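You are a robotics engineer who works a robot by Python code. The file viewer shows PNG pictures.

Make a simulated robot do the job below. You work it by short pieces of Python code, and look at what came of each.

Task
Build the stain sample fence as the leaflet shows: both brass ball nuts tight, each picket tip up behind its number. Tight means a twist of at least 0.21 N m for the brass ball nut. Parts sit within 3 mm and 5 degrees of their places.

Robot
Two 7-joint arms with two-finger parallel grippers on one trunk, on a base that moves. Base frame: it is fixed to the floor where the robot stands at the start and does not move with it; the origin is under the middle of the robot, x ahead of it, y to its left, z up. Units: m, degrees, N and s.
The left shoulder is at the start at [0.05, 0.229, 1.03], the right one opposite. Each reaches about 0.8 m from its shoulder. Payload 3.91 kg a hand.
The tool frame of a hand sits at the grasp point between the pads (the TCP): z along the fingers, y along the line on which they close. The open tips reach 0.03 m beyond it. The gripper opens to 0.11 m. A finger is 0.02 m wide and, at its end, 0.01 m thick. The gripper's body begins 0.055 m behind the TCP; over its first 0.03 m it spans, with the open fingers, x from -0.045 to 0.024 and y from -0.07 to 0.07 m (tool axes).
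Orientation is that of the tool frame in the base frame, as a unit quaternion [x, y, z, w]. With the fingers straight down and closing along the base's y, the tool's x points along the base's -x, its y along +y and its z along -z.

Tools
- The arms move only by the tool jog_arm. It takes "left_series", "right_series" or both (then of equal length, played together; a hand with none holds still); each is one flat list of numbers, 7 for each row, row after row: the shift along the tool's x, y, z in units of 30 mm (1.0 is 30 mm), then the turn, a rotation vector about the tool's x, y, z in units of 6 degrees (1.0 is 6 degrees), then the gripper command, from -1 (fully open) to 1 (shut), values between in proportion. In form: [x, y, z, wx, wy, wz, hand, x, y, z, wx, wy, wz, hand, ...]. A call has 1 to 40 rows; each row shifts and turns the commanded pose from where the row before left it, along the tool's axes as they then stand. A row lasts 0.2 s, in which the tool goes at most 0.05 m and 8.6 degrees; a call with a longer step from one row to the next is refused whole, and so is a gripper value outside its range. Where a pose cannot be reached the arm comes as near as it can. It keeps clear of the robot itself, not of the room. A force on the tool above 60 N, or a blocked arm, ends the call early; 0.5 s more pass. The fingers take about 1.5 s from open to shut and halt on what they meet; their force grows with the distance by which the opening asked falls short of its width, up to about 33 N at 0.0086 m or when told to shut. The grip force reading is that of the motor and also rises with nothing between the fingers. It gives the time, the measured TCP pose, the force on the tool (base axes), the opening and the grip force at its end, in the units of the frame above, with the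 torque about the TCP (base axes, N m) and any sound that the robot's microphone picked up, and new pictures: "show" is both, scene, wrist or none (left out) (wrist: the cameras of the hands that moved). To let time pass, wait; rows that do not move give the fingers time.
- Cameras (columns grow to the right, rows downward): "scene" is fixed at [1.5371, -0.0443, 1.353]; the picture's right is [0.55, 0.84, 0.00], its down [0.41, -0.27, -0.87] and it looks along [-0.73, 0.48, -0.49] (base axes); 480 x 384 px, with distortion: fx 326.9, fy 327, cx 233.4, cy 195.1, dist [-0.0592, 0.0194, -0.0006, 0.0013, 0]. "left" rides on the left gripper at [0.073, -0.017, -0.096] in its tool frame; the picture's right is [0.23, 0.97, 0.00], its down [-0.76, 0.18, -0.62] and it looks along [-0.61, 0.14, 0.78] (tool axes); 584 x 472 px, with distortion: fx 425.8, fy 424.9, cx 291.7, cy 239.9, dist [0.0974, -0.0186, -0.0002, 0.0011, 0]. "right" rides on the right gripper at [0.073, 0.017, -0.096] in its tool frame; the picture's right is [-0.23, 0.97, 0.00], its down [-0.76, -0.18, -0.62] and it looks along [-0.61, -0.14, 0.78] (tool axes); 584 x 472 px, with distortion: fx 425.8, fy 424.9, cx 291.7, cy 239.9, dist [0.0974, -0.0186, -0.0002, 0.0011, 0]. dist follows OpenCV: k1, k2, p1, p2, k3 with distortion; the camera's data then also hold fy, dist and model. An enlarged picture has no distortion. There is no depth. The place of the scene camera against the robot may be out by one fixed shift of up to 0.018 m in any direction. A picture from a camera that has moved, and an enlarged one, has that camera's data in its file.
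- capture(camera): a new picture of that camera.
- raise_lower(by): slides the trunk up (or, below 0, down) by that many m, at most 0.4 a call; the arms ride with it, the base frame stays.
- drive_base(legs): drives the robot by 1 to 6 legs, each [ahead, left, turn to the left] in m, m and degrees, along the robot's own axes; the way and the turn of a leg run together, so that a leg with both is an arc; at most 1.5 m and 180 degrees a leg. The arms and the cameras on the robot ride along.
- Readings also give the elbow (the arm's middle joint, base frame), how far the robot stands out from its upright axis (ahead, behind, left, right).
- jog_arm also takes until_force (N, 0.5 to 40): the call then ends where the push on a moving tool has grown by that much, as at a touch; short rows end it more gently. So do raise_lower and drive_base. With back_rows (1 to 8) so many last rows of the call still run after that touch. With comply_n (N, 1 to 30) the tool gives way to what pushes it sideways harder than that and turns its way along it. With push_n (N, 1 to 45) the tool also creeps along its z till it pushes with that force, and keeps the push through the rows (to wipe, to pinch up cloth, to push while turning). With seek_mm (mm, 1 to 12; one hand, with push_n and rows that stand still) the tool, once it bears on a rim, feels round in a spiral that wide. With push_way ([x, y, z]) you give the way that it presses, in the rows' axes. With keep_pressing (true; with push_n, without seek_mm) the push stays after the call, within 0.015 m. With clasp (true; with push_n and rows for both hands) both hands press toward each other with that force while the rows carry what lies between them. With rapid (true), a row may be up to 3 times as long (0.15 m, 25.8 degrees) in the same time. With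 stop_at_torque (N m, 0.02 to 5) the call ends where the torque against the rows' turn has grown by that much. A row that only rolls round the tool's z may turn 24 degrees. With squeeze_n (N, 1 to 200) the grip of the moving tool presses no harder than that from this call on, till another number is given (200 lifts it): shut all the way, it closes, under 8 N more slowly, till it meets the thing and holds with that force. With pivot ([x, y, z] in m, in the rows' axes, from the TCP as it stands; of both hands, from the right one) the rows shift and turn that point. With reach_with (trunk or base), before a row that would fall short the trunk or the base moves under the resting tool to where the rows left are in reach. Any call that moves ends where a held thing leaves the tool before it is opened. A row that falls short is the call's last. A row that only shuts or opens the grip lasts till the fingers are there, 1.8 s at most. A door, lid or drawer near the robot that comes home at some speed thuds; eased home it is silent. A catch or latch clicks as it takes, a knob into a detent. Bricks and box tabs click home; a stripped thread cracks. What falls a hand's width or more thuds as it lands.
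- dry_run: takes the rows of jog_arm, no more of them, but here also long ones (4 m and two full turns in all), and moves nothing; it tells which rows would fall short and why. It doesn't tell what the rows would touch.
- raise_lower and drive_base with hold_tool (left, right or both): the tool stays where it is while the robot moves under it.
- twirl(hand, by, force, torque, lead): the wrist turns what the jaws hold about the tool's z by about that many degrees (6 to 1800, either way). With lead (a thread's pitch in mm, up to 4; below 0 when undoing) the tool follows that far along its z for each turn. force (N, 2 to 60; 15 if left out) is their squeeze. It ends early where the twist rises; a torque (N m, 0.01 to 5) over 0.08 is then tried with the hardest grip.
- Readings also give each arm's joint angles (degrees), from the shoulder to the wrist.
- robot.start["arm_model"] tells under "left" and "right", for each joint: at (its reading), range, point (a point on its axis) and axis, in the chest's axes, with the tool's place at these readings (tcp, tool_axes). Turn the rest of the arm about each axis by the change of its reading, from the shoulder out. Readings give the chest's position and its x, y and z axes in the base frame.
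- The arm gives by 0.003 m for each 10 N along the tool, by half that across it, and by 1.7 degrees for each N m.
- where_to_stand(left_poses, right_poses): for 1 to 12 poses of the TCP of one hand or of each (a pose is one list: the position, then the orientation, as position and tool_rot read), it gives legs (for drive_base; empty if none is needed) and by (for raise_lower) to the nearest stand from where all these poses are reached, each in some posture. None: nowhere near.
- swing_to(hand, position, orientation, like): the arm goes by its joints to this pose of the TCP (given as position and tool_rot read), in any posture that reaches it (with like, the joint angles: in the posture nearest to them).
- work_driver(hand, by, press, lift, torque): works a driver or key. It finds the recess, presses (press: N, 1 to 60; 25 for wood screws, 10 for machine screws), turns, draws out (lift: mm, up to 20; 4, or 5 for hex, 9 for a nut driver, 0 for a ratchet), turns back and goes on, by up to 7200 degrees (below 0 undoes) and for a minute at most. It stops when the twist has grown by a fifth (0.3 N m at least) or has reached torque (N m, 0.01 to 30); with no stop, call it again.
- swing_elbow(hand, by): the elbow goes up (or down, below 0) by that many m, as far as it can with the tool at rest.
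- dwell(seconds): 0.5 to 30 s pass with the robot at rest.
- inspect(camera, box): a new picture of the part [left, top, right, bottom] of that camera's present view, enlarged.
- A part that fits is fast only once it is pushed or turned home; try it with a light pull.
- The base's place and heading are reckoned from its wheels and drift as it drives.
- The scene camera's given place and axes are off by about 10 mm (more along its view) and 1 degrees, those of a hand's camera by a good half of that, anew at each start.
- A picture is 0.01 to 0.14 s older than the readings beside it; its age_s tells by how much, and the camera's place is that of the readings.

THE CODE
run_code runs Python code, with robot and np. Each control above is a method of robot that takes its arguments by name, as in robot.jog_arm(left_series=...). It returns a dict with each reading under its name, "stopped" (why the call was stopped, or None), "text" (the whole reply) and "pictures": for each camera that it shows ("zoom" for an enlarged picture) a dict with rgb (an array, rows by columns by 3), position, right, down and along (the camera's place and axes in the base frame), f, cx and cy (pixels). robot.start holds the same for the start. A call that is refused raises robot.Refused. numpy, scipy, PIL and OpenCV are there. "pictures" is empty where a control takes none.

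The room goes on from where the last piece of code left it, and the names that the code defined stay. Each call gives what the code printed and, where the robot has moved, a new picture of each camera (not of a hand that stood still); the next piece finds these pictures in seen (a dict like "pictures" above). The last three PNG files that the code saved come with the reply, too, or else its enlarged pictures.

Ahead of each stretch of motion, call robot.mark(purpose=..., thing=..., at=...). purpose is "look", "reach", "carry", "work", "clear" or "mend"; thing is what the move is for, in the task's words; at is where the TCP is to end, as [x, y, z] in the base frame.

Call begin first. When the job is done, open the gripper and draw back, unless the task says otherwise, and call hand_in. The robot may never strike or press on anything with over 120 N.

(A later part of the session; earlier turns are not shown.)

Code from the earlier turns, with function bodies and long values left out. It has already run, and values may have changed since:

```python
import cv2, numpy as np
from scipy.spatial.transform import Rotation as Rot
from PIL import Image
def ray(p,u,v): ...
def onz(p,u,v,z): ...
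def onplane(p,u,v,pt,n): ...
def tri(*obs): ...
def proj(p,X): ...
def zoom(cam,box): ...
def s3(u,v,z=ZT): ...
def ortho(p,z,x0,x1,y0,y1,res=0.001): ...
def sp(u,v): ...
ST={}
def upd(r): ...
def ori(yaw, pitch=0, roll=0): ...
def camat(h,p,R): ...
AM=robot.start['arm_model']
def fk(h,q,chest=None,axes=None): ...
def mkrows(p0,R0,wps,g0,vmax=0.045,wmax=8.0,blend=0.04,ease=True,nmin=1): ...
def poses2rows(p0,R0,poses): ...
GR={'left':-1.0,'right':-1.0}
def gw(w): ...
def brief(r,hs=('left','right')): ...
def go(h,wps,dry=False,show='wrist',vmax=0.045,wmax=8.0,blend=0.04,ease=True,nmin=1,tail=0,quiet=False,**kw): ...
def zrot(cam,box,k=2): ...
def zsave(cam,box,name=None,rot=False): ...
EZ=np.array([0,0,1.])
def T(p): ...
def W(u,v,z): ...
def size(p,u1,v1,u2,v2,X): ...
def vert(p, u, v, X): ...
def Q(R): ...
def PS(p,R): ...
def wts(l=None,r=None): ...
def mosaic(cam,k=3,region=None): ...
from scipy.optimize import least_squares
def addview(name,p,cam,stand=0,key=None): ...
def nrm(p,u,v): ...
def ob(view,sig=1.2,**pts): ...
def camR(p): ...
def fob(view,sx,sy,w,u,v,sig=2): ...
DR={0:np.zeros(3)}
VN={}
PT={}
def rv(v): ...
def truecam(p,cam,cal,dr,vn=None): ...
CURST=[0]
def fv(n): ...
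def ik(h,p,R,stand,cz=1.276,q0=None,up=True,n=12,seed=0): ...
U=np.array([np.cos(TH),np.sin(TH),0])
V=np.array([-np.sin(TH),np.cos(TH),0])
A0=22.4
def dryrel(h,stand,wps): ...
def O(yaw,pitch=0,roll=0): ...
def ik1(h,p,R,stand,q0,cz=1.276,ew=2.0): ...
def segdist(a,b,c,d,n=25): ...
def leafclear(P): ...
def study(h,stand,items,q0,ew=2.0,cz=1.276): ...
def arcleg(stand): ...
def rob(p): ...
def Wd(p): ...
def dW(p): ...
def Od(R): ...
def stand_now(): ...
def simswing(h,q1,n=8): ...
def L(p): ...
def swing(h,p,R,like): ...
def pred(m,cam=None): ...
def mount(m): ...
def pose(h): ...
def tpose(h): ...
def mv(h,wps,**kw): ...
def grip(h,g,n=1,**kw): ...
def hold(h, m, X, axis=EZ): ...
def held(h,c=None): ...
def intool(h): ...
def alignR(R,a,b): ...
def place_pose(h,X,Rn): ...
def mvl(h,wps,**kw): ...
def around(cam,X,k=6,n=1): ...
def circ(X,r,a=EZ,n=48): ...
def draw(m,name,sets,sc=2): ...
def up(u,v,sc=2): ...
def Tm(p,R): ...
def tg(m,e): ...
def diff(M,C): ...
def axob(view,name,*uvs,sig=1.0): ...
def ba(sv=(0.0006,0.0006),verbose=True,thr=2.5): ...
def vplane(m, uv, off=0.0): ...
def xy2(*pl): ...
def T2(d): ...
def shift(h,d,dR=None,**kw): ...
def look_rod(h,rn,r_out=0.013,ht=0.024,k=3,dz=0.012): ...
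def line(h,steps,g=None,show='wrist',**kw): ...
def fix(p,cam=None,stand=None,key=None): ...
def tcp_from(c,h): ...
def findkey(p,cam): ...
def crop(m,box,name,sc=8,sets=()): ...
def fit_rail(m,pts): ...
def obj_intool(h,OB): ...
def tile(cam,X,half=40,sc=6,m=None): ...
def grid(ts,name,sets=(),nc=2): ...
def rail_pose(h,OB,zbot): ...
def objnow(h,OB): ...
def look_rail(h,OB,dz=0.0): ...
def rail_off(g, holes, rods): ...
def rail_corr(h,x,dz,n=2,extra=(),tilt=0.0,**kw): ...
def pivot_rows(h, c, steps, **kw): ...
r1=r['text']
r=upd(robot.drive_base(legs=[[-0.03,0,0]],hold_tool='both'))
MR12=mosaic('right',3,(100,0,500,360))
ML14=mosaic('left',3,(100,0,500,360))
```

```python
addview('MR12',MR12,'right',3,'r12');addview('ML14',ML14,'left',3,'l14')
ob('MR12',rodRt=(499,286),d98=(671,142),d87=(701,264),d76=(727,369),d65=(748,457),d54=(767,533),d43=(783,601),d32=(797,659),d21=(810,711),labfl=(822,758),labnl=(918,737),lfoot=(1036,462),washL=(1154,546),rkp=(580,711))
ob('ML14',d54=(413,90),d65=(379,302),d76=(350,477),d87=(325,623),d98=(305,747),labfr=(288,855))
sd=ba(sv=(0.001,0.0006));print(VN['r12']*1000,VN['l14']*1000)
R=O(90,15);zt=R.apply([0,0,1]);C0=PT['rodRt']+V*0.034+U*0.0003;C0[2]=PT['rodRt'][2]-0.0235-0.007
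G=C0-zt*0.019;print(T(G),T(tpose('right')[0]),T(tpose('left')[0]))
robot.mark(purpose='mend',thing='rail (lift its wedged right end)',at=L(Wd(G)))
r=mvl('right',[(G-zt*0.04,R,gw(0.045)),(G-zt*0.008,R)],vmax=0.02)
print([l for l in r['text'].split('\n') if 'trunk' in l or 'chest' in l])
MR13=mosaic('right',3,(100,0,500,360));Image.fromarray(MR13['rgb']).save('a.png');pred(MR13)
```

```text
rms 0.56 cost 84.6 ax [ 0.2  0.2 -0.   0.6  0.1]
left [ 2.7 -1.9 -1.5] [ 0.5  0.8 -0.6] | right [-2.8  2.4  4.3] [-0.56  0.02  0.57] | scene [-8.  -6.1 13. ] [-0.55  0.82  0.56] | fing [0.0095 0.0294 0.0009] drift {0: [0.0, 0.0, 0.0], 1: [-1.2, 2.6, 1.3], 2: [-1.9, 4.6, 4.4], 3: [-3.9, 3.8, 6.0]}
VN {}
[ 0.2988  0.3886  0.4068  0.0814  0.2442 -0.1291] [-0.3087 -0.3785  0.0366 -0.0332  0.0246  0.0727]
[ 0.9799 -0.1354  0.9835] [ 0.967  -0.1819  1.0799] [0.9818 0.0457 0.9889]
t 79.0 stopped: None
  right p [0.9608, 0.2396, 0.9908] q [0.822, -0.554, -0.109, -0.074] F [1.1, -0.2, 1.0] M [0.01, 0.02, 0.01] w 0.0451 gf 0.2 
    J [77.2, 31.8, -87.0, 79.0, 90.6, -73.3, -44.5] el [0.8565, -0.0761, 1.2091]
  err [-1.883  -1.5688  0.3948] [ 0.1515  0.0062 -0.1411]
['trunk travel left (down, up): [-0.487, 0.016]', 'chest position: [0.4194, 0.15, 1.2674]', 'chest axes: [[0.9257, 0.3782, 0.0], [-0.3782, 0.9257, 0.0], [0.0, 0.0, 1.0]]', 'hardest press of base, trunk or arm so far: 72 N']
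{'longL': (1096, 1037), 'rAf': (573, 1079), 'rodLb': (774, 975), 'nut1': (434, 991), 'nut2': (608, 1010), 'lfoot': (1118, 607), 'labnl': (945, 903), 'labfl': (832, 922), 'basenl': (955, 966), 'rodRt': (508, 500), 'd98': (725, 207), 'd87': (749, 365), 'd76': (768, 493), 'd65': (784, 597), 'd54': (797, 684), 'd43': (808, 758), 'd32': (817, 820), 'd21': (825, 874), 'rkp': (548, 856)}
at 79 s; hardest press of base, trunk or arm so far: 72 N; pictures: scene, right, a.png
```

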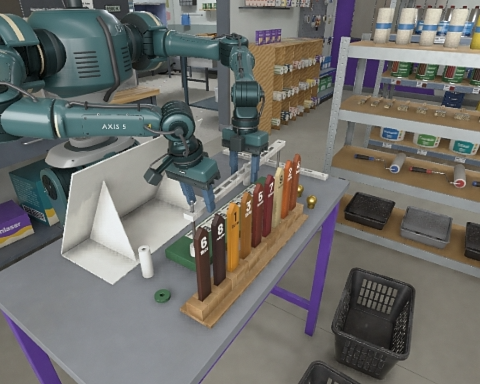

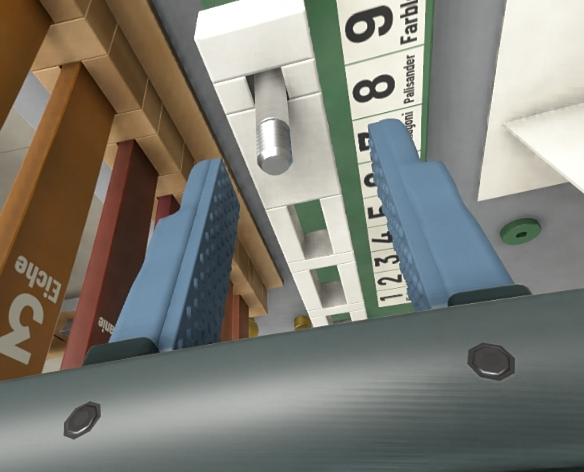

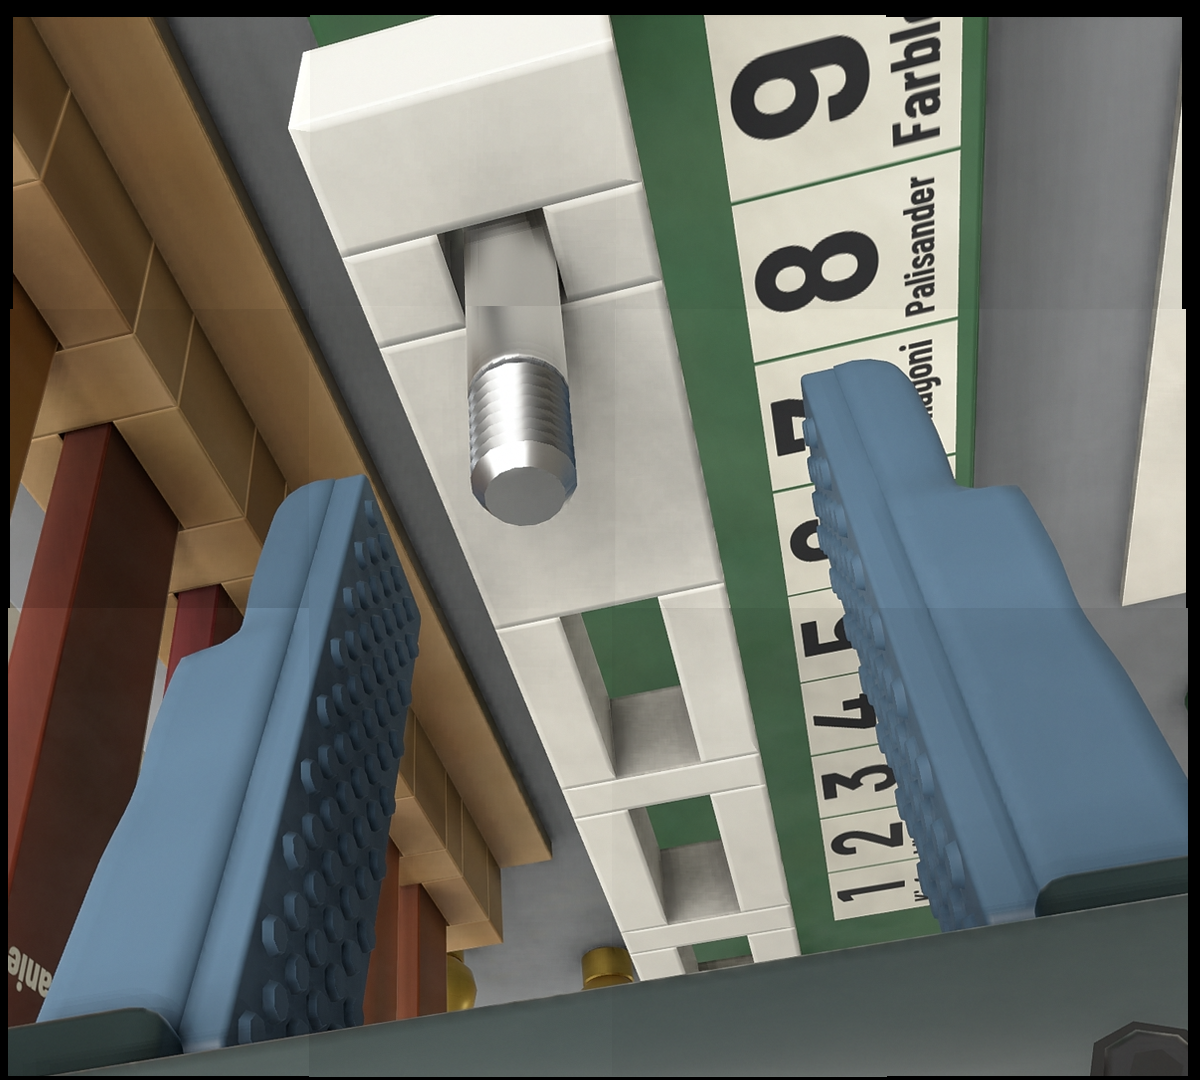

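```python
addview('MR13',MR13,'right',3,'r13')
ob('MR13',rodRt=(524,496),d98=(732,204),d87=(755,362),d76=(773,491),d65=(789,595),d54=(801,683),d43=(811,757),d32=(820,819),d21=(828,873),labfl=(835,920),lfoot=(1123,605))
sd=ba(sv=(0.001,0.0006),verbose=False);print(VN['r13']*1000)
f=fix(MR13);c1=(onz(f,499,629,0.9725)+onz(f,723,583,0.9725))/2;p0,R0=tpose('right');print(T(c1),R0.inv().apply(c1-p0),np.linalg.norm(onz(f,499,629,0.9725)-onz(f,723,583,0.9725)),T(p0-G))
yoff=R0.inv().apply(c1-p0)[1]
d=R0.apply([0,yoff,0.008])
r=line('right',[d*0.5,d*0.5],show='none')
MR14=mosaic('right',3,(100,0,500,360));Image.fromarray(MR14['rgb']).save('a.png')
```

```text
[ 0.7122  0.428  -0.0888  0.2821  0.0738 -0.0554]
[ 0.9799 -0.124   0.9725] [-0.0086 -0.0008  0.022 ] 0.0251267340238913 [-0.0009 -0.0026  0.0081]
t 80.1 stopped: None
  right p [0.9604, 0.2429, 0.9829] q [0.822, -0.554, -0.109, -0.074] F [0.4, -0.2, 0.4] M [-0.05, 0.03, 0.0] w 0.0451 gf 0.0 
    J [77.0, 31.1, -88.2, 77.8, 90.7, -71.9, -44.9] el [0.8594, -0.0738, 1.205]
  moved [-0.5  2.2 -7.8] asked [ 0.8  2.1 -7.7] at [ 0.9785 -0.1359  0.9838]
at 80 s; hardest press of base, trunk or arm so far: 72 N; pictures: scene, right, a.png
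```

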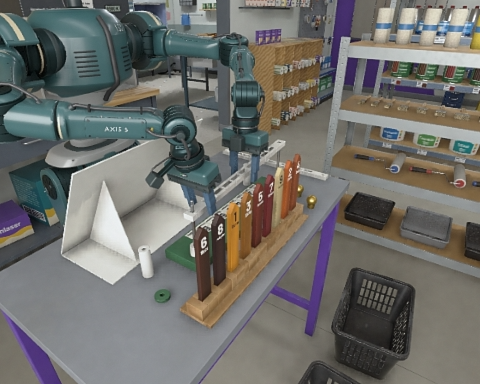

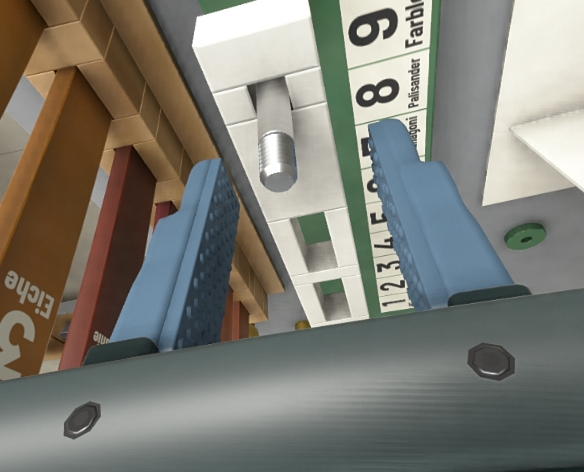

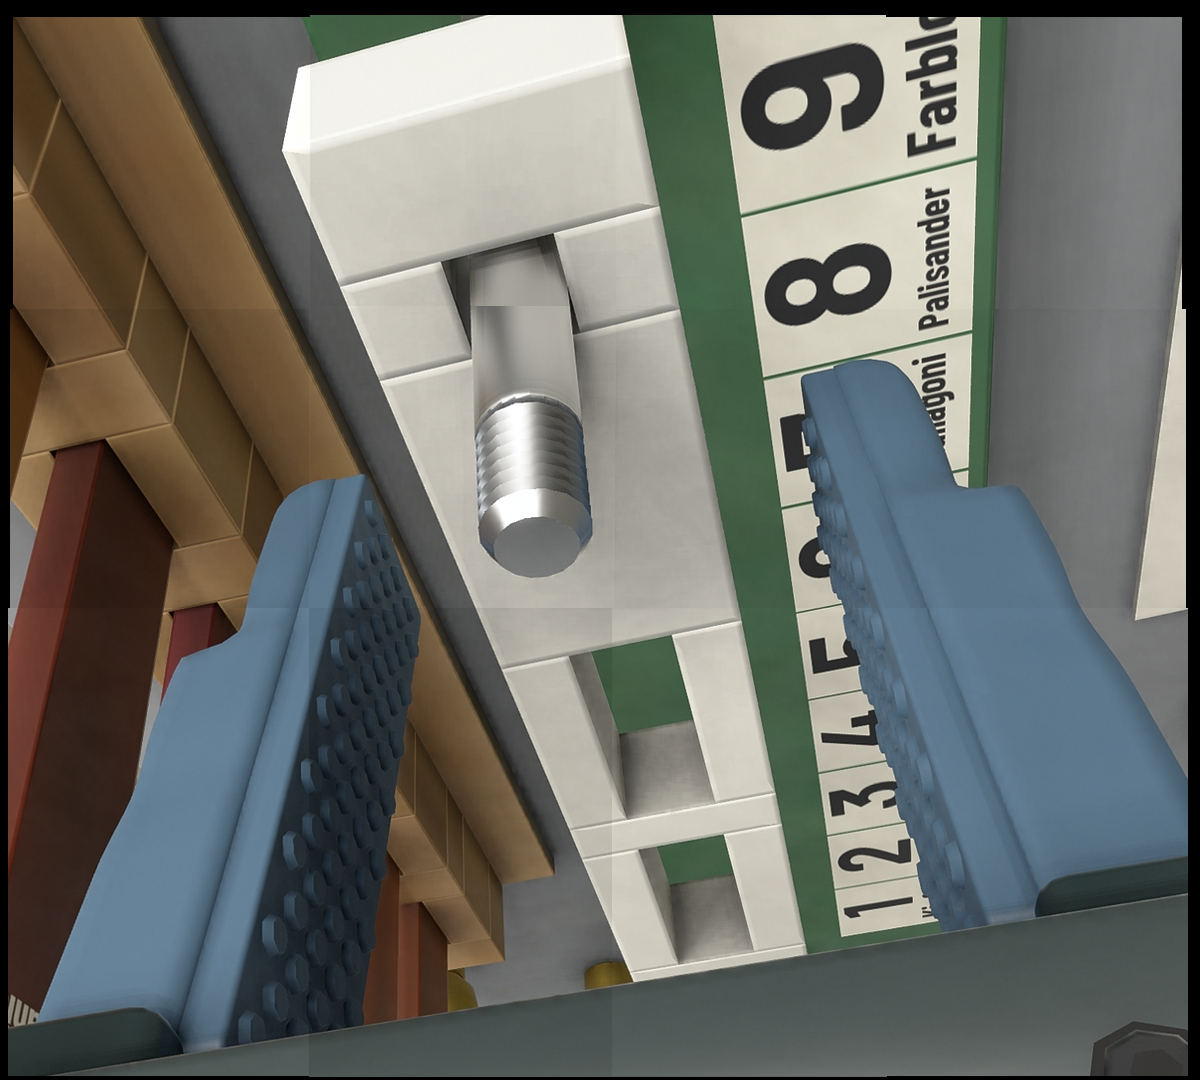

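```python
r=grip('right',1.0,squeeze_n=200)
p,R=tpose('right');c=p+R.apply([0,0,0.02])
n=7
r=pivot_rows('right',c,[((EZ*0.0195-V*0.0002)/n,(-U*3.1)/n)]*n,until_force=12)
print([l for l in r['text'].split('\n') if 'trunk' in l or 'sound' in l])
def scene_ends(zR=0.0,zL=0.0):
    return grid([tile('scene',PT['rodRt']+EZ*(zR-0.015),85,4),tile('scene',PT['rodLt']+EZ*(zL-0.015),68,5)],'a.png')
g=scene_ends()
```

```text
t 80.8 stopped: None
  right p [0.9602, 0.243, 0.9827] q [0.822, -0.554, -0.109, -0.074] F [-0.5, -0.4, 0.4] M [-0.03, 0.01, 0.02] w 0.0251 gf 33.3 
    J [76.9, 31.0, -88.2, 77.8, 90.8, -71.9, -44.9] el [0.8594, -0.0738, 1.205]
t 82.6 stopped: None
  right p [0.9596, 0.2434, 1.0017] q [0.824, -0.557, -0.083, -0.058] F [-1.2, -0.4, -0.4] M [-0.09, -0.07, -0.02] w 0.0253 gf 33.4 
    J [79.7, 30.0, -88.7, 78.6, 89.7, -75.7, -42.2] el [0.8586, -0.0675, 1.2196]
  moved [ 1.4  1.4 19.7] turned [-3.52 -0.11 -0.07]
['trunk travel left (down, up): [-0.487, 0.016]', 'hardest press of base, trunk or arm so far: 72 N']
at 83 s; hardest press of base, trunk or arm so far: 72 N; pictures: scene, right, a.png
```

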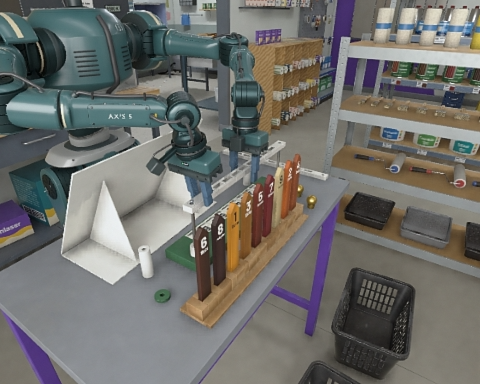

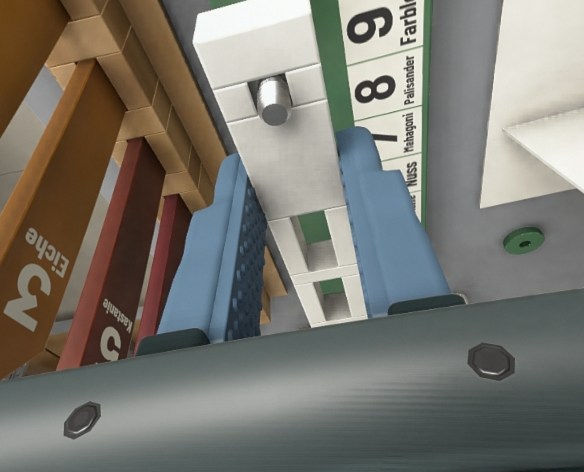

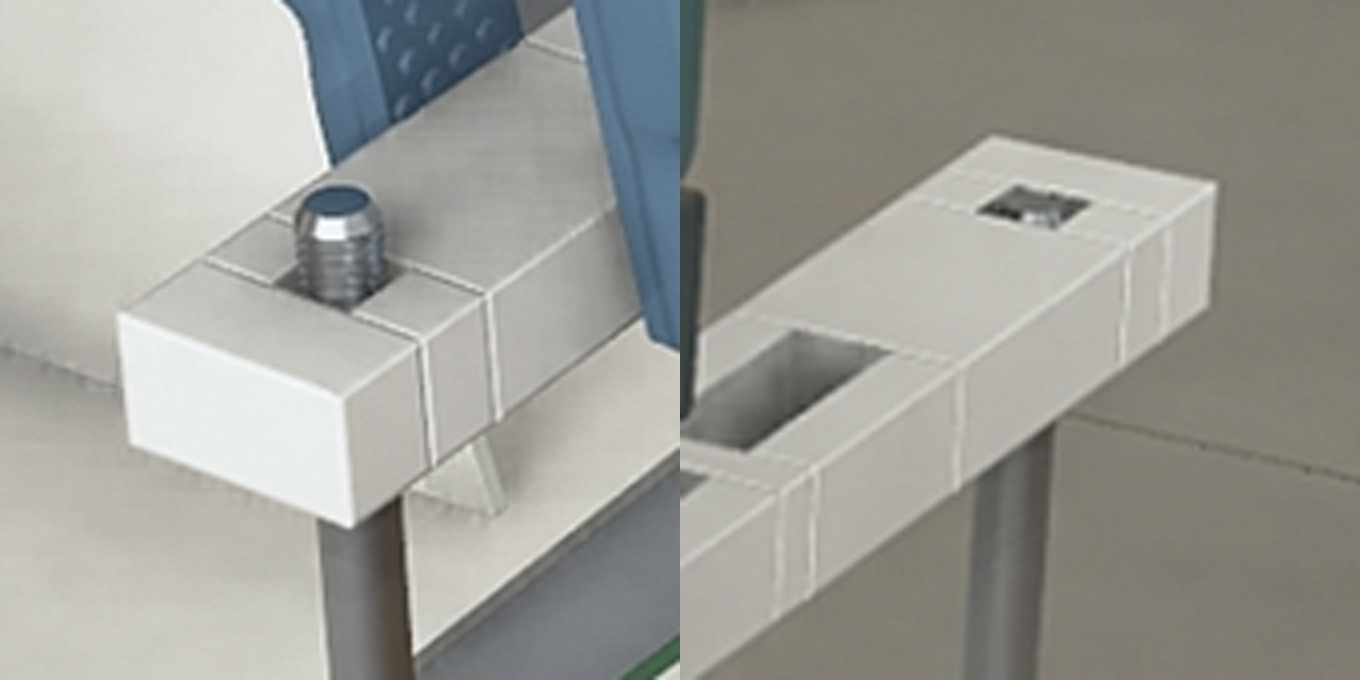

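```python
print('L top',vert(fix(g[1]),1034,207,PT['rodLt'])[2]-PT['rodLt'][2],'R top',vert(fix(g[0]),341,280,PT['rodRt'])[2]-PT['rodRt'][2])
ML15=mosaic('left',3,(100,0,500,360));Image.fromarray(ML15['rgb']).save('b.png');pred(ML15)
```

```text
L top -8.5988801403869e-05 R top -0.008312673872821086
{'rodRb': (369, 969), 'd98': (311, 747), 'd87': (331, 624), 'd76': (355, 478), 'd65': (384, 304), 'd54': (419, 94), 'basefr': (477, 1037), 'labfr': (293, 855)}
at 83 s; hardest press of base, trunk or arm so far: 72 N; pictures: b.png
```

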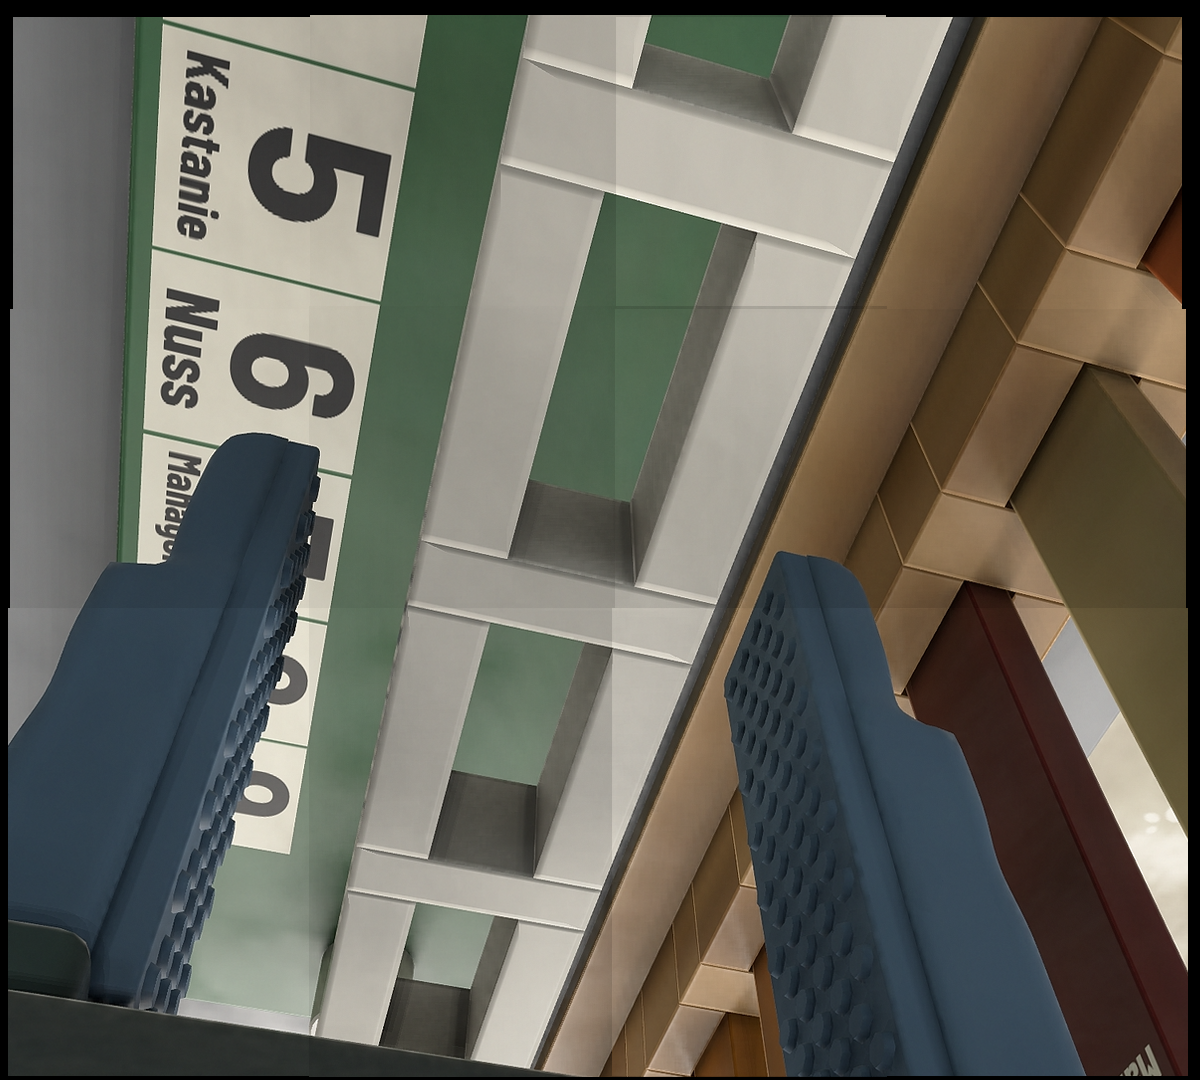

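```python
def fit_rail(m,pts,free=False):
    f=fix(m);Rm=camR(f);p,Rh=tpose(m['cam']);ex=Rh.apply([-1,0,0]);ya=np.arctan2(ex[1],ex[0])
    def res(x):
        R=rv([0,0,ya+x[3]])@rv([x[4],x[5],0])
        P=np.array([[k*0.038+e*0.01555,s*x[6],0] for (k,e,s),uv in pts])@R.T+x[:3]
        return np.concatenate([(proj(f,P)-np.array([uv for _,uv in pts])).ravel(),[x[4]/0.002,x[5]/(1 if free else 0.001)]])
    x0=np.concatenate([p-EZ*0.01,[0,0,0,0.0055]]);s_=least_squares(res,x0,x_scale=0.001);x=s_.x
    print('rail',T(x[:3]),'rel yaw, roll, pitch',np.degrees(x[3:6]),x[6:]*2000,'rms',np.sqrt((s_.fun**2).mean()),'in tool',Rh.inv().apply(x[:3]-p))
    R=rv([0,0,ya+x[3]])@rv([x[4],x[5],0]);return Rm.T@(x[:3]-f['position']),Rm.T@R
pts=[((-1,-1,-1),(605,191)),((-1,-1,1),(757,232)),((-1,1,-1),(509,557)),((-1,1,1),(636,585)),((0,-1,-1),(488,623)),((0,-1,1),(613,648)),((0,1,-1),(429,858)),((0,1,1),(536,877)),((1,-1,-1),(414,902)),((1,-1,1),(519,919)),((-2,1,1),(793,133)),((-2,1,-1),(632,87))]
RAIL=fit_rail(ML15,pts,True)
```

```text
rail [0.98   0.0438 0.9912] rel yaw, roll, pitch [-0.3992 -0.0084  0.8109] [11.3028] rms 0.98130644020038 in tool [-0.0024 -0.0009 -0.0015]
at 83 s; hardest press of base, trunk or arm so far: 72 N; pictures: none, as the robot has not moved
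```

```python
p,R=tpose('left')
rows=poses2rows(p,R,[(p+R.apply([0,-0.0009,0])+EZ*0.005,Rot.from_euler('z',-0.4,degrees=True)*R,gw(0.04))])
r=upd(robot.jog_arm(left_series=L(rows.ravel())+[0,0,0,0,0,0,1.0],squeeze_n=200));GR['left']=1.0;brief(r)
```

```text
t 83.5 stopped: None
  left p [0.892, 0.4131, 0.9956] q [0.56, 0.828, -0.005, 0.012] F [0.1, 0.6, 0.0] M [0.01, 0.03, -0.01] w 0.0257 gf 33.1 
    J [86.7, 16.8, -101.0, 71.8, 91.4, -76.3, -35.1] el [0.6331, 0.5573, 1.2494]
  right p [0.9596, 0.2433, 1.0018] q [0.824, -0.557, -0.083, -0.059] F [0.2, 0.2, -0.4] M [-0.09, -0.1, -0.01] w 0.0253 gf 33.0 
    J [79.7, 30.1, -88.7, 78.7, 89.7, -75.7, -42.3] el [0.8586, -0.0675, 1.2196]
at 84 s; hardest press of base, trunk or arm so far: 72 N; pictures: scene, left
```

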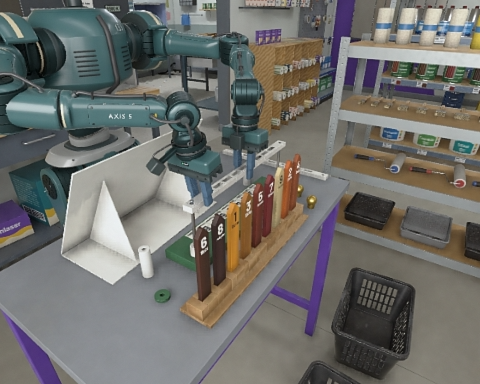

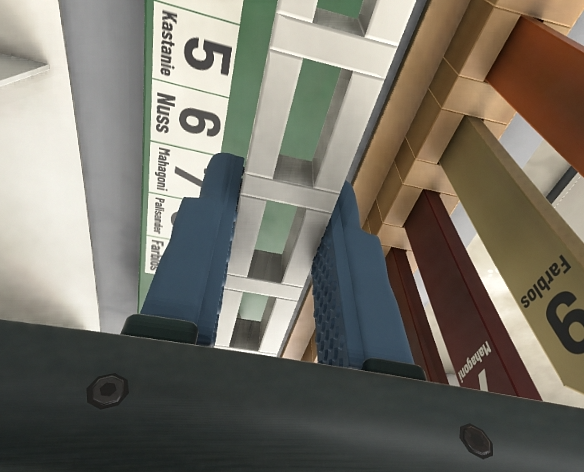

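```python
def boxpts(x,y,z,n=4): return np.array([[a,b,c] for a in np.linspace(*x,n) for b in np.linspace(*y,n+1) for c in np.linspace(*z,3)])
def handpts(h,w=0.05):
    s=1 if h=='right' else -1
    return np.vstack([boxpts((-0.026,0.026),(-0.07,0.07),(-0.11,-0.055)),boxpts((-0.046,-0.024),(-0.02,0.02),(-0.11,-0.062),2),boxpts((0.058,0.098),(s*0.017-0.016,s*0.017+0.016),(-0.128,-0.084),2),
        boxpts((-0.04,0.04),(-0.04,0.04),(-0.19,-0.11),2)]+[boxpts((-0.012,0.012),(k*w/2,k*(w/2+0.018)),(-0.055,0.028),2) for k in(-1,1)])
def leafpts():
    tl,tr=PT['ltl'],PT['ltr'];bl=PT['lbl'];br=bl+(tr-tl)
    G_=[bl+a*(br-bl)+b*(tl-bl) for a in np.linspace(0,1,70) for b in np.linspace(0,1,50)]
    for a in(0.2,0.8):
        f0=bl+a*(br-bl)+U*0.185;t0=bl+a*(br-bl)+0.8*(tl-bl);G_+=list(np.linspace(f0,t0,40))
    return np.array(G_)
from scipy.spatial import cKDTree
LEAFT=cKDTree(leafpts())
def pickpts(names): return np.array([PT[n]+V*b-EZ*c+U*a for n in names for a in(-.005,.005) for b in(-.015,0,.015) for c in np.linspace(0.0,0.17,25)])
RACK=['p1','p2','p3','p4','p5','p6','p7','p8','p9']
def check(h,wps,w=0.05,extra=None):
    p0,R0=tpose(h);rows,poses=mkrows(p0,R0,wps,0,0.02,5,0.03);q=np.array(ST[h+'_joint angles'],float);hp=handpts(h,w)
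    c=dW(np.array(ST['chest position']));Ax=rv([0,0,DR[CURST[0]][2]])@np.array(ST['chest axes']).T;rg=np.array(AM[h]['range'])
    PK=cKDTree(pickpts(RACK)) if RACK else None;m=dict(hand_leaf=9,arm_leaf=9,hand_rack=9,table=9,err=0,reach=0)
    for p,R,_ in poses:
        Rm=R.as_matrix();qp=q.copy()
        def f(x):
            P,TR=fk(h,x,c,Ax);return np.concatenate([(P[-1]-p)*1000,Rot.from_matrix(TR@Rm.T).as_rotvec()*200,(x-qp)*0.02])
        s_=least_squares(f,np.clip(q,rg[:,0]+2.1,rg[:,1]-2.1),bounds=(rg[:,0]+2,rg[:,1]-2),max_nfev=30);q=s_.x;P,_=fk(h,q,c,Ax)
        H_=p+hp@Rm.T;m['err']=max(m['err'],np.linalg.norm(s_.fun[:6]));m['reach']=max(m['reach'],np.linalg.norm(P[5]-P[1]))
        m['hand_leaf']=min(m['hand_leaf'],LEAFT.query(H_)[0].min());m['table']=min(m['table'],H_[:,2].min()-0.8215)
        m['arm_leaf']=min(m['arm_leaf'],(LEAFT.query(np.linspace(P[3],P[5],20))[0]-np.linspace(0.055,0.042,20)).min())
        if PK: m['hand_rack']=min(m['hand_rack'],PK.query(H_)[0].min())
    print({k:round(float(v),3) for k,v in m.items()},'q',q.round(0),'el',T(P[3]).round(3));return q
PT['longR']=onz(fv('MS'),199,746,PT['longL'][2]);PT['washR']=onz(fv('MS'),309,1023,PT['washL'][2]);print(T(PT['longR']),T(PT['washR']))
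p0,R0=tpose('right')
for y,pi in((115,20),(125,25),(110,30),(135,20)):
    R=O(y,pi);zt=R.apply([0,0,1]);G=PT['longR']-EZ*0.015-zt*0.016
    check('right',[(p0+EZ*0.035-V*0.03,R0),(W(0.965,-0.25,1.04),O((90+y)/2,pi)),(G-zt*0.06,R),(G,R)])
```

```text
[ 0.9135 -0.2591  0.8961] [ 0.9903 -0.2917  0.829 ]
{'hand_leaf': 0.024, 'arm_leaf': 0.011, 'hand_rack': 0.046, 'table': 0.044, 'err': 0.001, 'reach': 0.494} q [ 65.  48. -88.  80.  97. -69. -88.] el [ 0.698 -0.465  1.176]
{'hand_leaf': 0.03, 'arm_leaf': 0.016, 'hand_rack': 0.046, 'table': 0.044, 'err': 0.002, 'reach': 0.516} q [  64.   45.  -85.   72.  102.  -76. -103.] el [ 0.707 -0.452  1.168]
{'hand_leaf': 0.022, 'arm_leaf': 0.026, 'hand_rack': 0.046, 'table': 0.043, 'err': 0.002, 'reach': 0.511} q [ 60.  48. -82.  74. 107. -70. -94.] el [ 0.69  -0.467  1.163]
{'hand_leaf': 0.037, 'arm_leaf': 0.009, 'hand_rack': 0.046, 'table': 0.044, 'err': 0.002, 'reach': 0.51} q [  66.   43.  -88.   74.   97.  -77. -108.] el [ 0.715 -0.447  1.174]
at 84 s; hardest press of base, trunk or arm so far: 72 N; pictures: none, as the robot has not moved
```

```python
def stand_true():
    c=T(dW(np.array(ST['chest position'])));ax=np.array(ST['chest axes'])[0];return (c[0],c[1],np.degrees(np.arctan2(ax[1],ax[0])+DR[CURST[0]][2])-A0),c[2]
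robot.mark(purpose='clear',thing='rail',at=L(Wd(p0+EZ*0.06-V*0.05)))
r=upd(robot.jog_arm(right_series=[0,0,0,0,0,0,gw(0.05)]));GR['right']=gw(0.05);brief(r)
r=mvl('right',[(p0+EZ*0.06-V*0.05,R0)],vmax=0.035)
R=O(118,27);zt=R.apply([0,0,1]);G=PT['longR']-EZ*0.015-zt*0.016;H=G-zt*0.06
st,cz=stand_true();e,qR,P=ik1('right',H,R,st,np.array(ST['right_joint angles']),cz,ew=0.0);print(e,qR,T(P[3]))
for ew in(0.1,0.2,0.4):
    e,qR,P=ik1('right',H,R,st,np.array(ST['right_joint angles']),cz,ew=ew);print(e,qR,T(P[3]),leafclear(P))
```

```text
t 84.5 stopped: None
  left p [0.892, 0.4132, 0.9954] q [0.56, 0.829, -0.005, 0.012] F [0.5, 0.0, 0.1] M [-0.01, -0.04, -0.04] w 0.0254 gf 32.6 
    J [86.7, 16.8, -101.0, 71.9, 91.3, -76.2, -35.1] el [0.6331, 0.5573, 1.2494]
  right p [0.9596, 0.2435, 1.0019] q [0.824, -0.557, -0.083, -0.059] F [0.0, -0.4, -0.2] M [-0.02, 0.0, 0.05] w 0.0505 gf 0.2 
    J [79.7, 30.1, -88.7, 78.7, 89.7, -75.7, -42.2] el [0.8586, -0.0675, 1.2196]
t 85.7 stopped: None
  right p [0.9796, 0.1966, 1.065] q [0.825, -0.556, -0.083, -0.059] F [-0.3, 0.2, -0.6] M [0.02, 0.0, 0.0] w 0.0505 gf 0.0 
    J [84.4, 37.6, -84.8, 82.4, 93.5, -82.8, -45.7] el [0.8563, -0.1071, 1.2443]
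  err [-0.2855 -1.3777  1.3396] [0.0789 0.0487 0.0925]
0.00023946591771115543 [ 66.9368  49.3036 -81.1934  73.8595 105.3913 -80.2142 -98.5196] [ 0.6972 -0.4709  1.1874]
0.00024111685053418728 [ 67.2036  49.3298 -81.6357  73.8596 105.6355 -80.0393 -98.5689] [ 0.6975 -0.471   1.1883] (np.float64(0.10290499730156162), np.float64(0.13017967846100814))
0.0002462378791026941 [ 67.9943  49.3996 -82.9441  73.8597 106.3583 -79.5239 -98.7189] [ 0.6982 -0.4712  1.1907] (np.float64(0.10357895721328542), np.float64(0.13017967522839935))
0.0002687517477783715 [ 71.0159  49.5564 -87.9269  73.8601 109.1228 -77.5887 -99.3503] [ 0.7011 -0.4717  1.2   ] (np.float64(0.10609265013609823), np.float64(0.1301796631034958))
at 86 s; hardest press of base, trunk or arm so far: 72 N; pictures: scene, right
```

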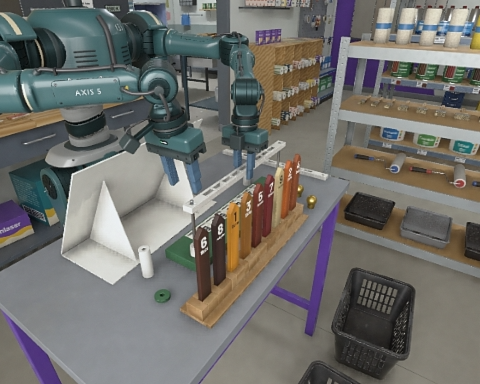

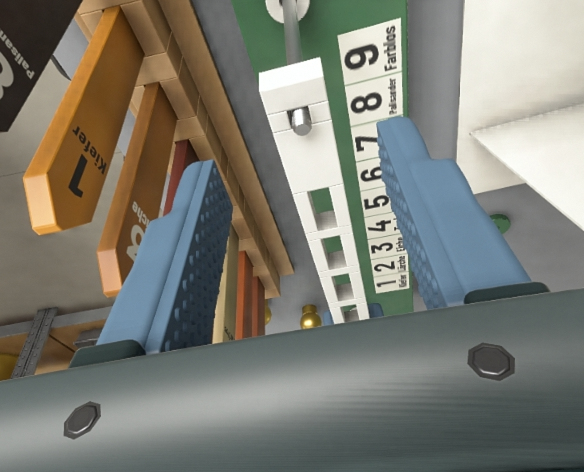

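```python
p,R=tpose('left');c=p-EZ*0.012
robot.mark(purpose='carry',thing='rail',at=L(Wd(p-EZ*0.103)))
n=5
r=pivot_rows('left',c,[((-EZ*0.022)/n,(-U*1.0)/n)]*n,until_force=4,comply_n=1)
print([l for l in r['text'].split('\n') if 'trunk' in l or 'sound' in l or 'way' in l])
g=scene_ends(-0.012,-0.012)
```

```text
t 87.3 stopped: None
  left p [0.8921, 0.413, 0.9726] q [0.559, 0.829, -0.009, 0.018] F [0.3, -0.1, 0.3] M [0.0, 0.0, 0.01] w 0.0254 gf 33.3 
    J [84.2, 16.8, -101.2, 70.8, 90.0, -73.9, -35.9] el [0.632, 0.5579, 1.2359]
  moved [  1.5  -0.2 -21.9] turned [-0.75 -0.11  0.12]
['trunk travel left (down, up): [-0.487, 0.016]', 'hardest press of base, trunk or arm so far: 72 N']
at 87 s; hardest press of base, trunk or arm so far: 72 N; pictures: scene, left, a.png
```

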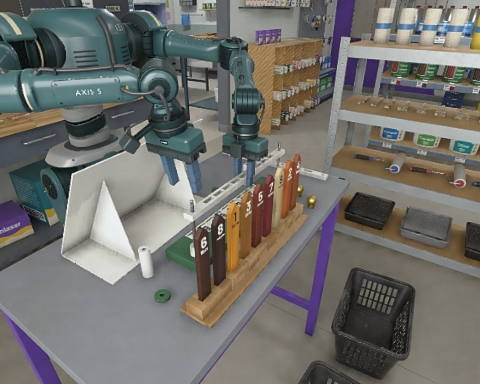

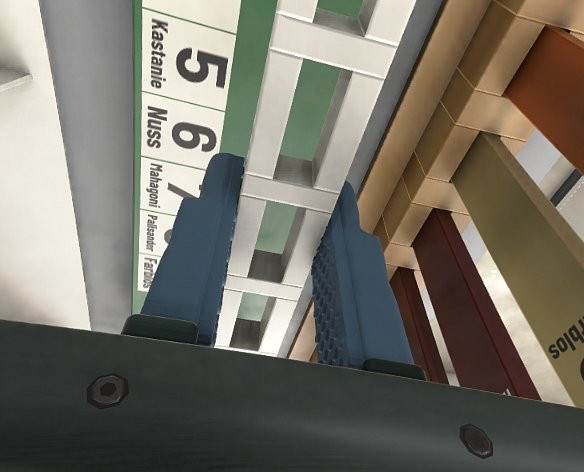

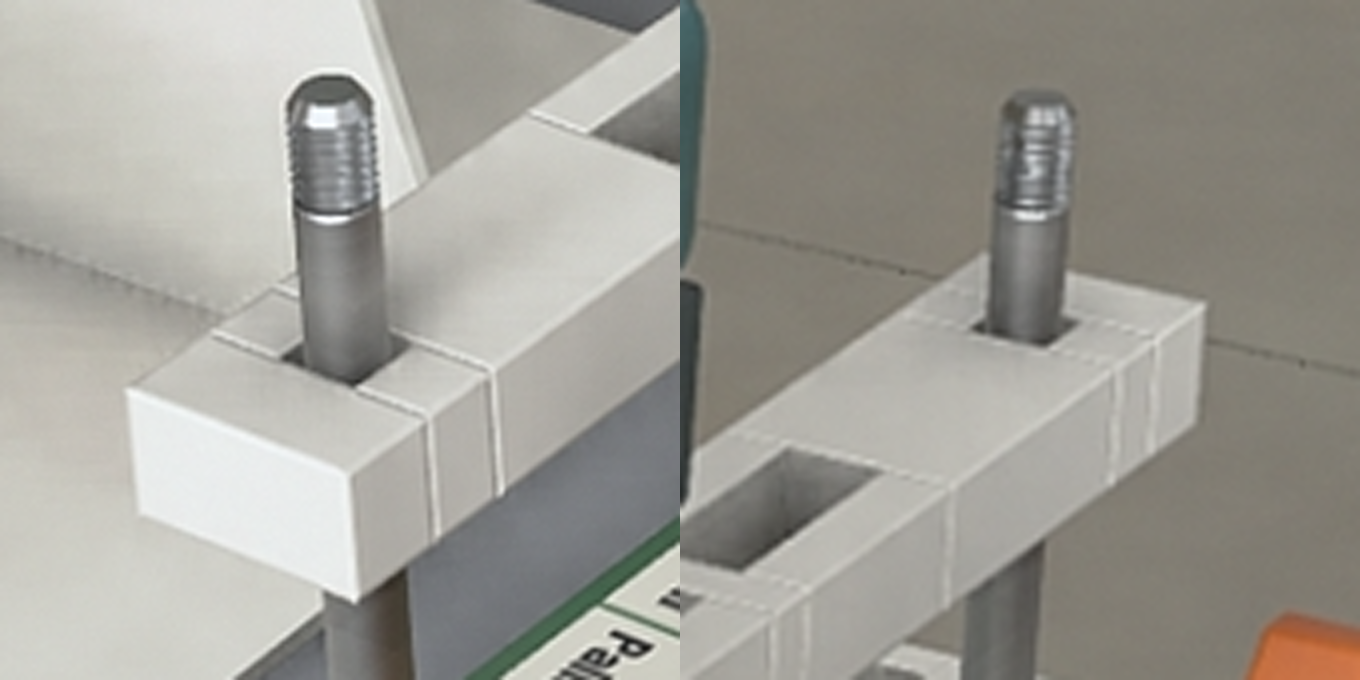

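```python
p,R=tpose('left');check('left',[(p-EZ*0.084,R)],w=0.026)
print('L top',vert(fix(g[1]),1026,325,PT['rodLt'])[2]-PT['rodLt'][2],'R top',vert(fix(g[0]),345,352,PT['rodRt'])[2]-PT['rodRt'][2])
```

```text
{'hand_leaf': 0.093, 'arm_leaf': 0.059, 'hand_rack': 0.033, 'table': 0.038, 'err': 0.001, 'reach': 0.545} q [  76.   13. -104.   61.   87.  -67.  -40.] el [0.79  0.259 1.19 ]
L top -0.024544058865182627 R top -0.02806703457550308
at 87 s; hardest press of base, trunk or arm so far: 72 N; pictures: none, as the robot has not moved
```

```python
r=line('left',[-EZ*0.005]*15+[-EZ*0.003]*3,until_force=4,comply_n=1)
print([l for l in r['text'].split('\n') if 'trunk' in l or 'sound' in l or 'way' in l])
Z=around('right',PT['rodRt']-EZ*0.11,3);Image.fromarray(Z['rgb']).save('b.png')
Z2=around('scene',PT['rodLt']-EZ*0.10-V*0.1,4);Image.fromarray(Z2['rgb']).save('a.png')
```

```text
t 91.9 stopped: stopped in row 18 (left hand): the force on the tool changed by as much as was asked; the commanded pose now lies on the row's line, as far along as the tool got
  left p [0.8922, 0.4128, 0.8903] q [0.559, 0.829, -0.01, 0.019] F [0.2, 0.2, 0.6] M [0.05, 0.01, 0.02] w 0.0254 gf 32.9 
    J [75.2, 13.2, -102.5, 62.1, 85.5, -67.3, -39.2] el [0.6333, 0.5431, 1.1862]
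  moved [ -1.6   0.4 -83. ] asked [  0.   0. -84.] at [0.9806 0.0478 0.8895]
['trunk travel left (down, up): [-0.49, 0.013]', 'hardest press of base, trunk or arm so far: 72 N']
at 92 s; hardest press of base, trunk or arm so far: 72 N; pictures: scene, left, b.png, a.png
```

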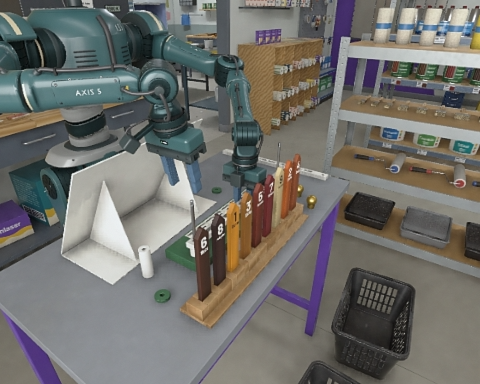

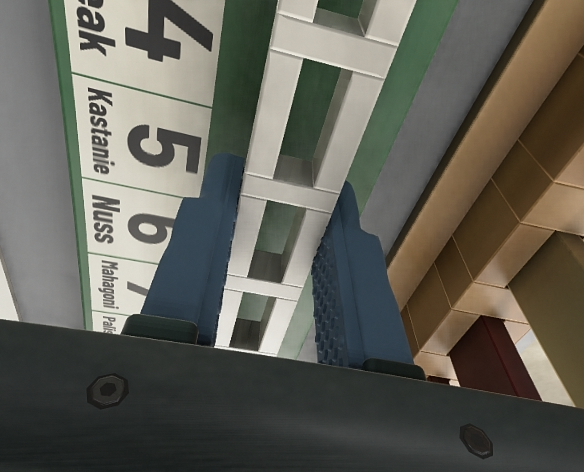

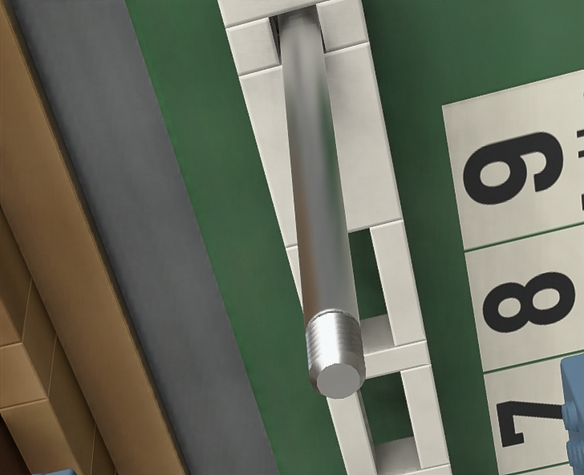

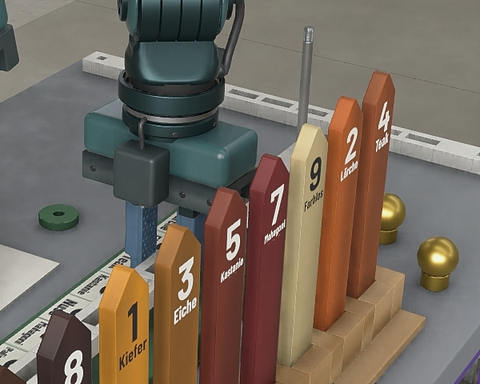

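```python
robot.mark(purpose='clear',thing='rail',at=L(Wd(tpose('left')[0]+EZ*0.1)))
r=grip('left',gw(0.05))
p0,R0=tpose('left');R=O(-20,18);zt=R.apply([0,0,1]);G=PT['longL']-EZ*0.016-zt*0.016;H=G-zt*0.045
wp=[(p0+EZ*0.09,R0),(W(0.94,0.12,1.02),O(-70,5)),(W(0.86,0.235,1.0),O(-28,16)),(H,R)]
check('left',wp+[(G,R)]);mv('left',wp,dry=True)
robot.mark(purpose='reach',thing='long spacer',at=L(Wd(G)))
r=mvl('left',wp,vmax=0.04,blend=0.03);print([l for l in r['text'].split('\n') if 'trunk' in l or 'sound' in l])
ML16=mosaic('left',3,(60,0,540,340));Image.fromarray(ML16['rgb']).save('a.png');pred(ML16)
```

```text
t 92.6 stopped: None
  left p [0.8922, 0.4127, 0.8903] q [0.559, 0.829, -0.01, 0.019] F [-0.8, -1.2, 0.0] M [0.01, 0.0, 0.0] w 0.0503 gf 0.0 
    J [75.2, 13.2, -102.5, 62.1, 85.4, -67.3, -39.1] el [0.6316, 0.5378, 1.1868]
{'hand_leaf': 0.05, 'arm_leaf': 0.062, 'hand_rack': 0.035, 'table': 0.043, 'err': 0.002, 'reach': 0.54} q [  71.   63. -105.  112.   55.  -50.   42.] el [0.639 0.478 1.214]
13 rows; every row is in reach
t 95.8 stopped: None
  left p [0.6925, 0.5576, 0.9385] q [-0.018, 0.987, 0.004, 0.158] F [0.0, 0.1, 0.4] M [0.02, -0.01, -0.01] w 0.0503 gf 0.0 
    J [76.0, 68.8, -104.6, 119.2, 58.6, -54.3, 40.5] el [0.3881, 0.6897, 1.2318]
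  err [ 0.3929 -1.0624  0.4613] [-0.049  -0.2167  0.0736]
['trunk travel left (down, up): [-0.49, 0.013]', 'hardest press of base, trunk or arm so far: 72 N']
{'longL': (659, 534), 'rAf': (1213, 904), 'rodLb': (768, 729), 'nut1': (710, 962), 'nut2': (856, 869), 'labnl': (527, 517), 'labfl': (571, 658), 'basenl': (925, 461), 'd43': (58, 663), 'd32': (223, 661), 'd21': (393, 659), 'rkp': (493, 803)}
at 96 s; hardest press of base, trunk or arm so far: 72 N; pictures: scene, left, a.png
```

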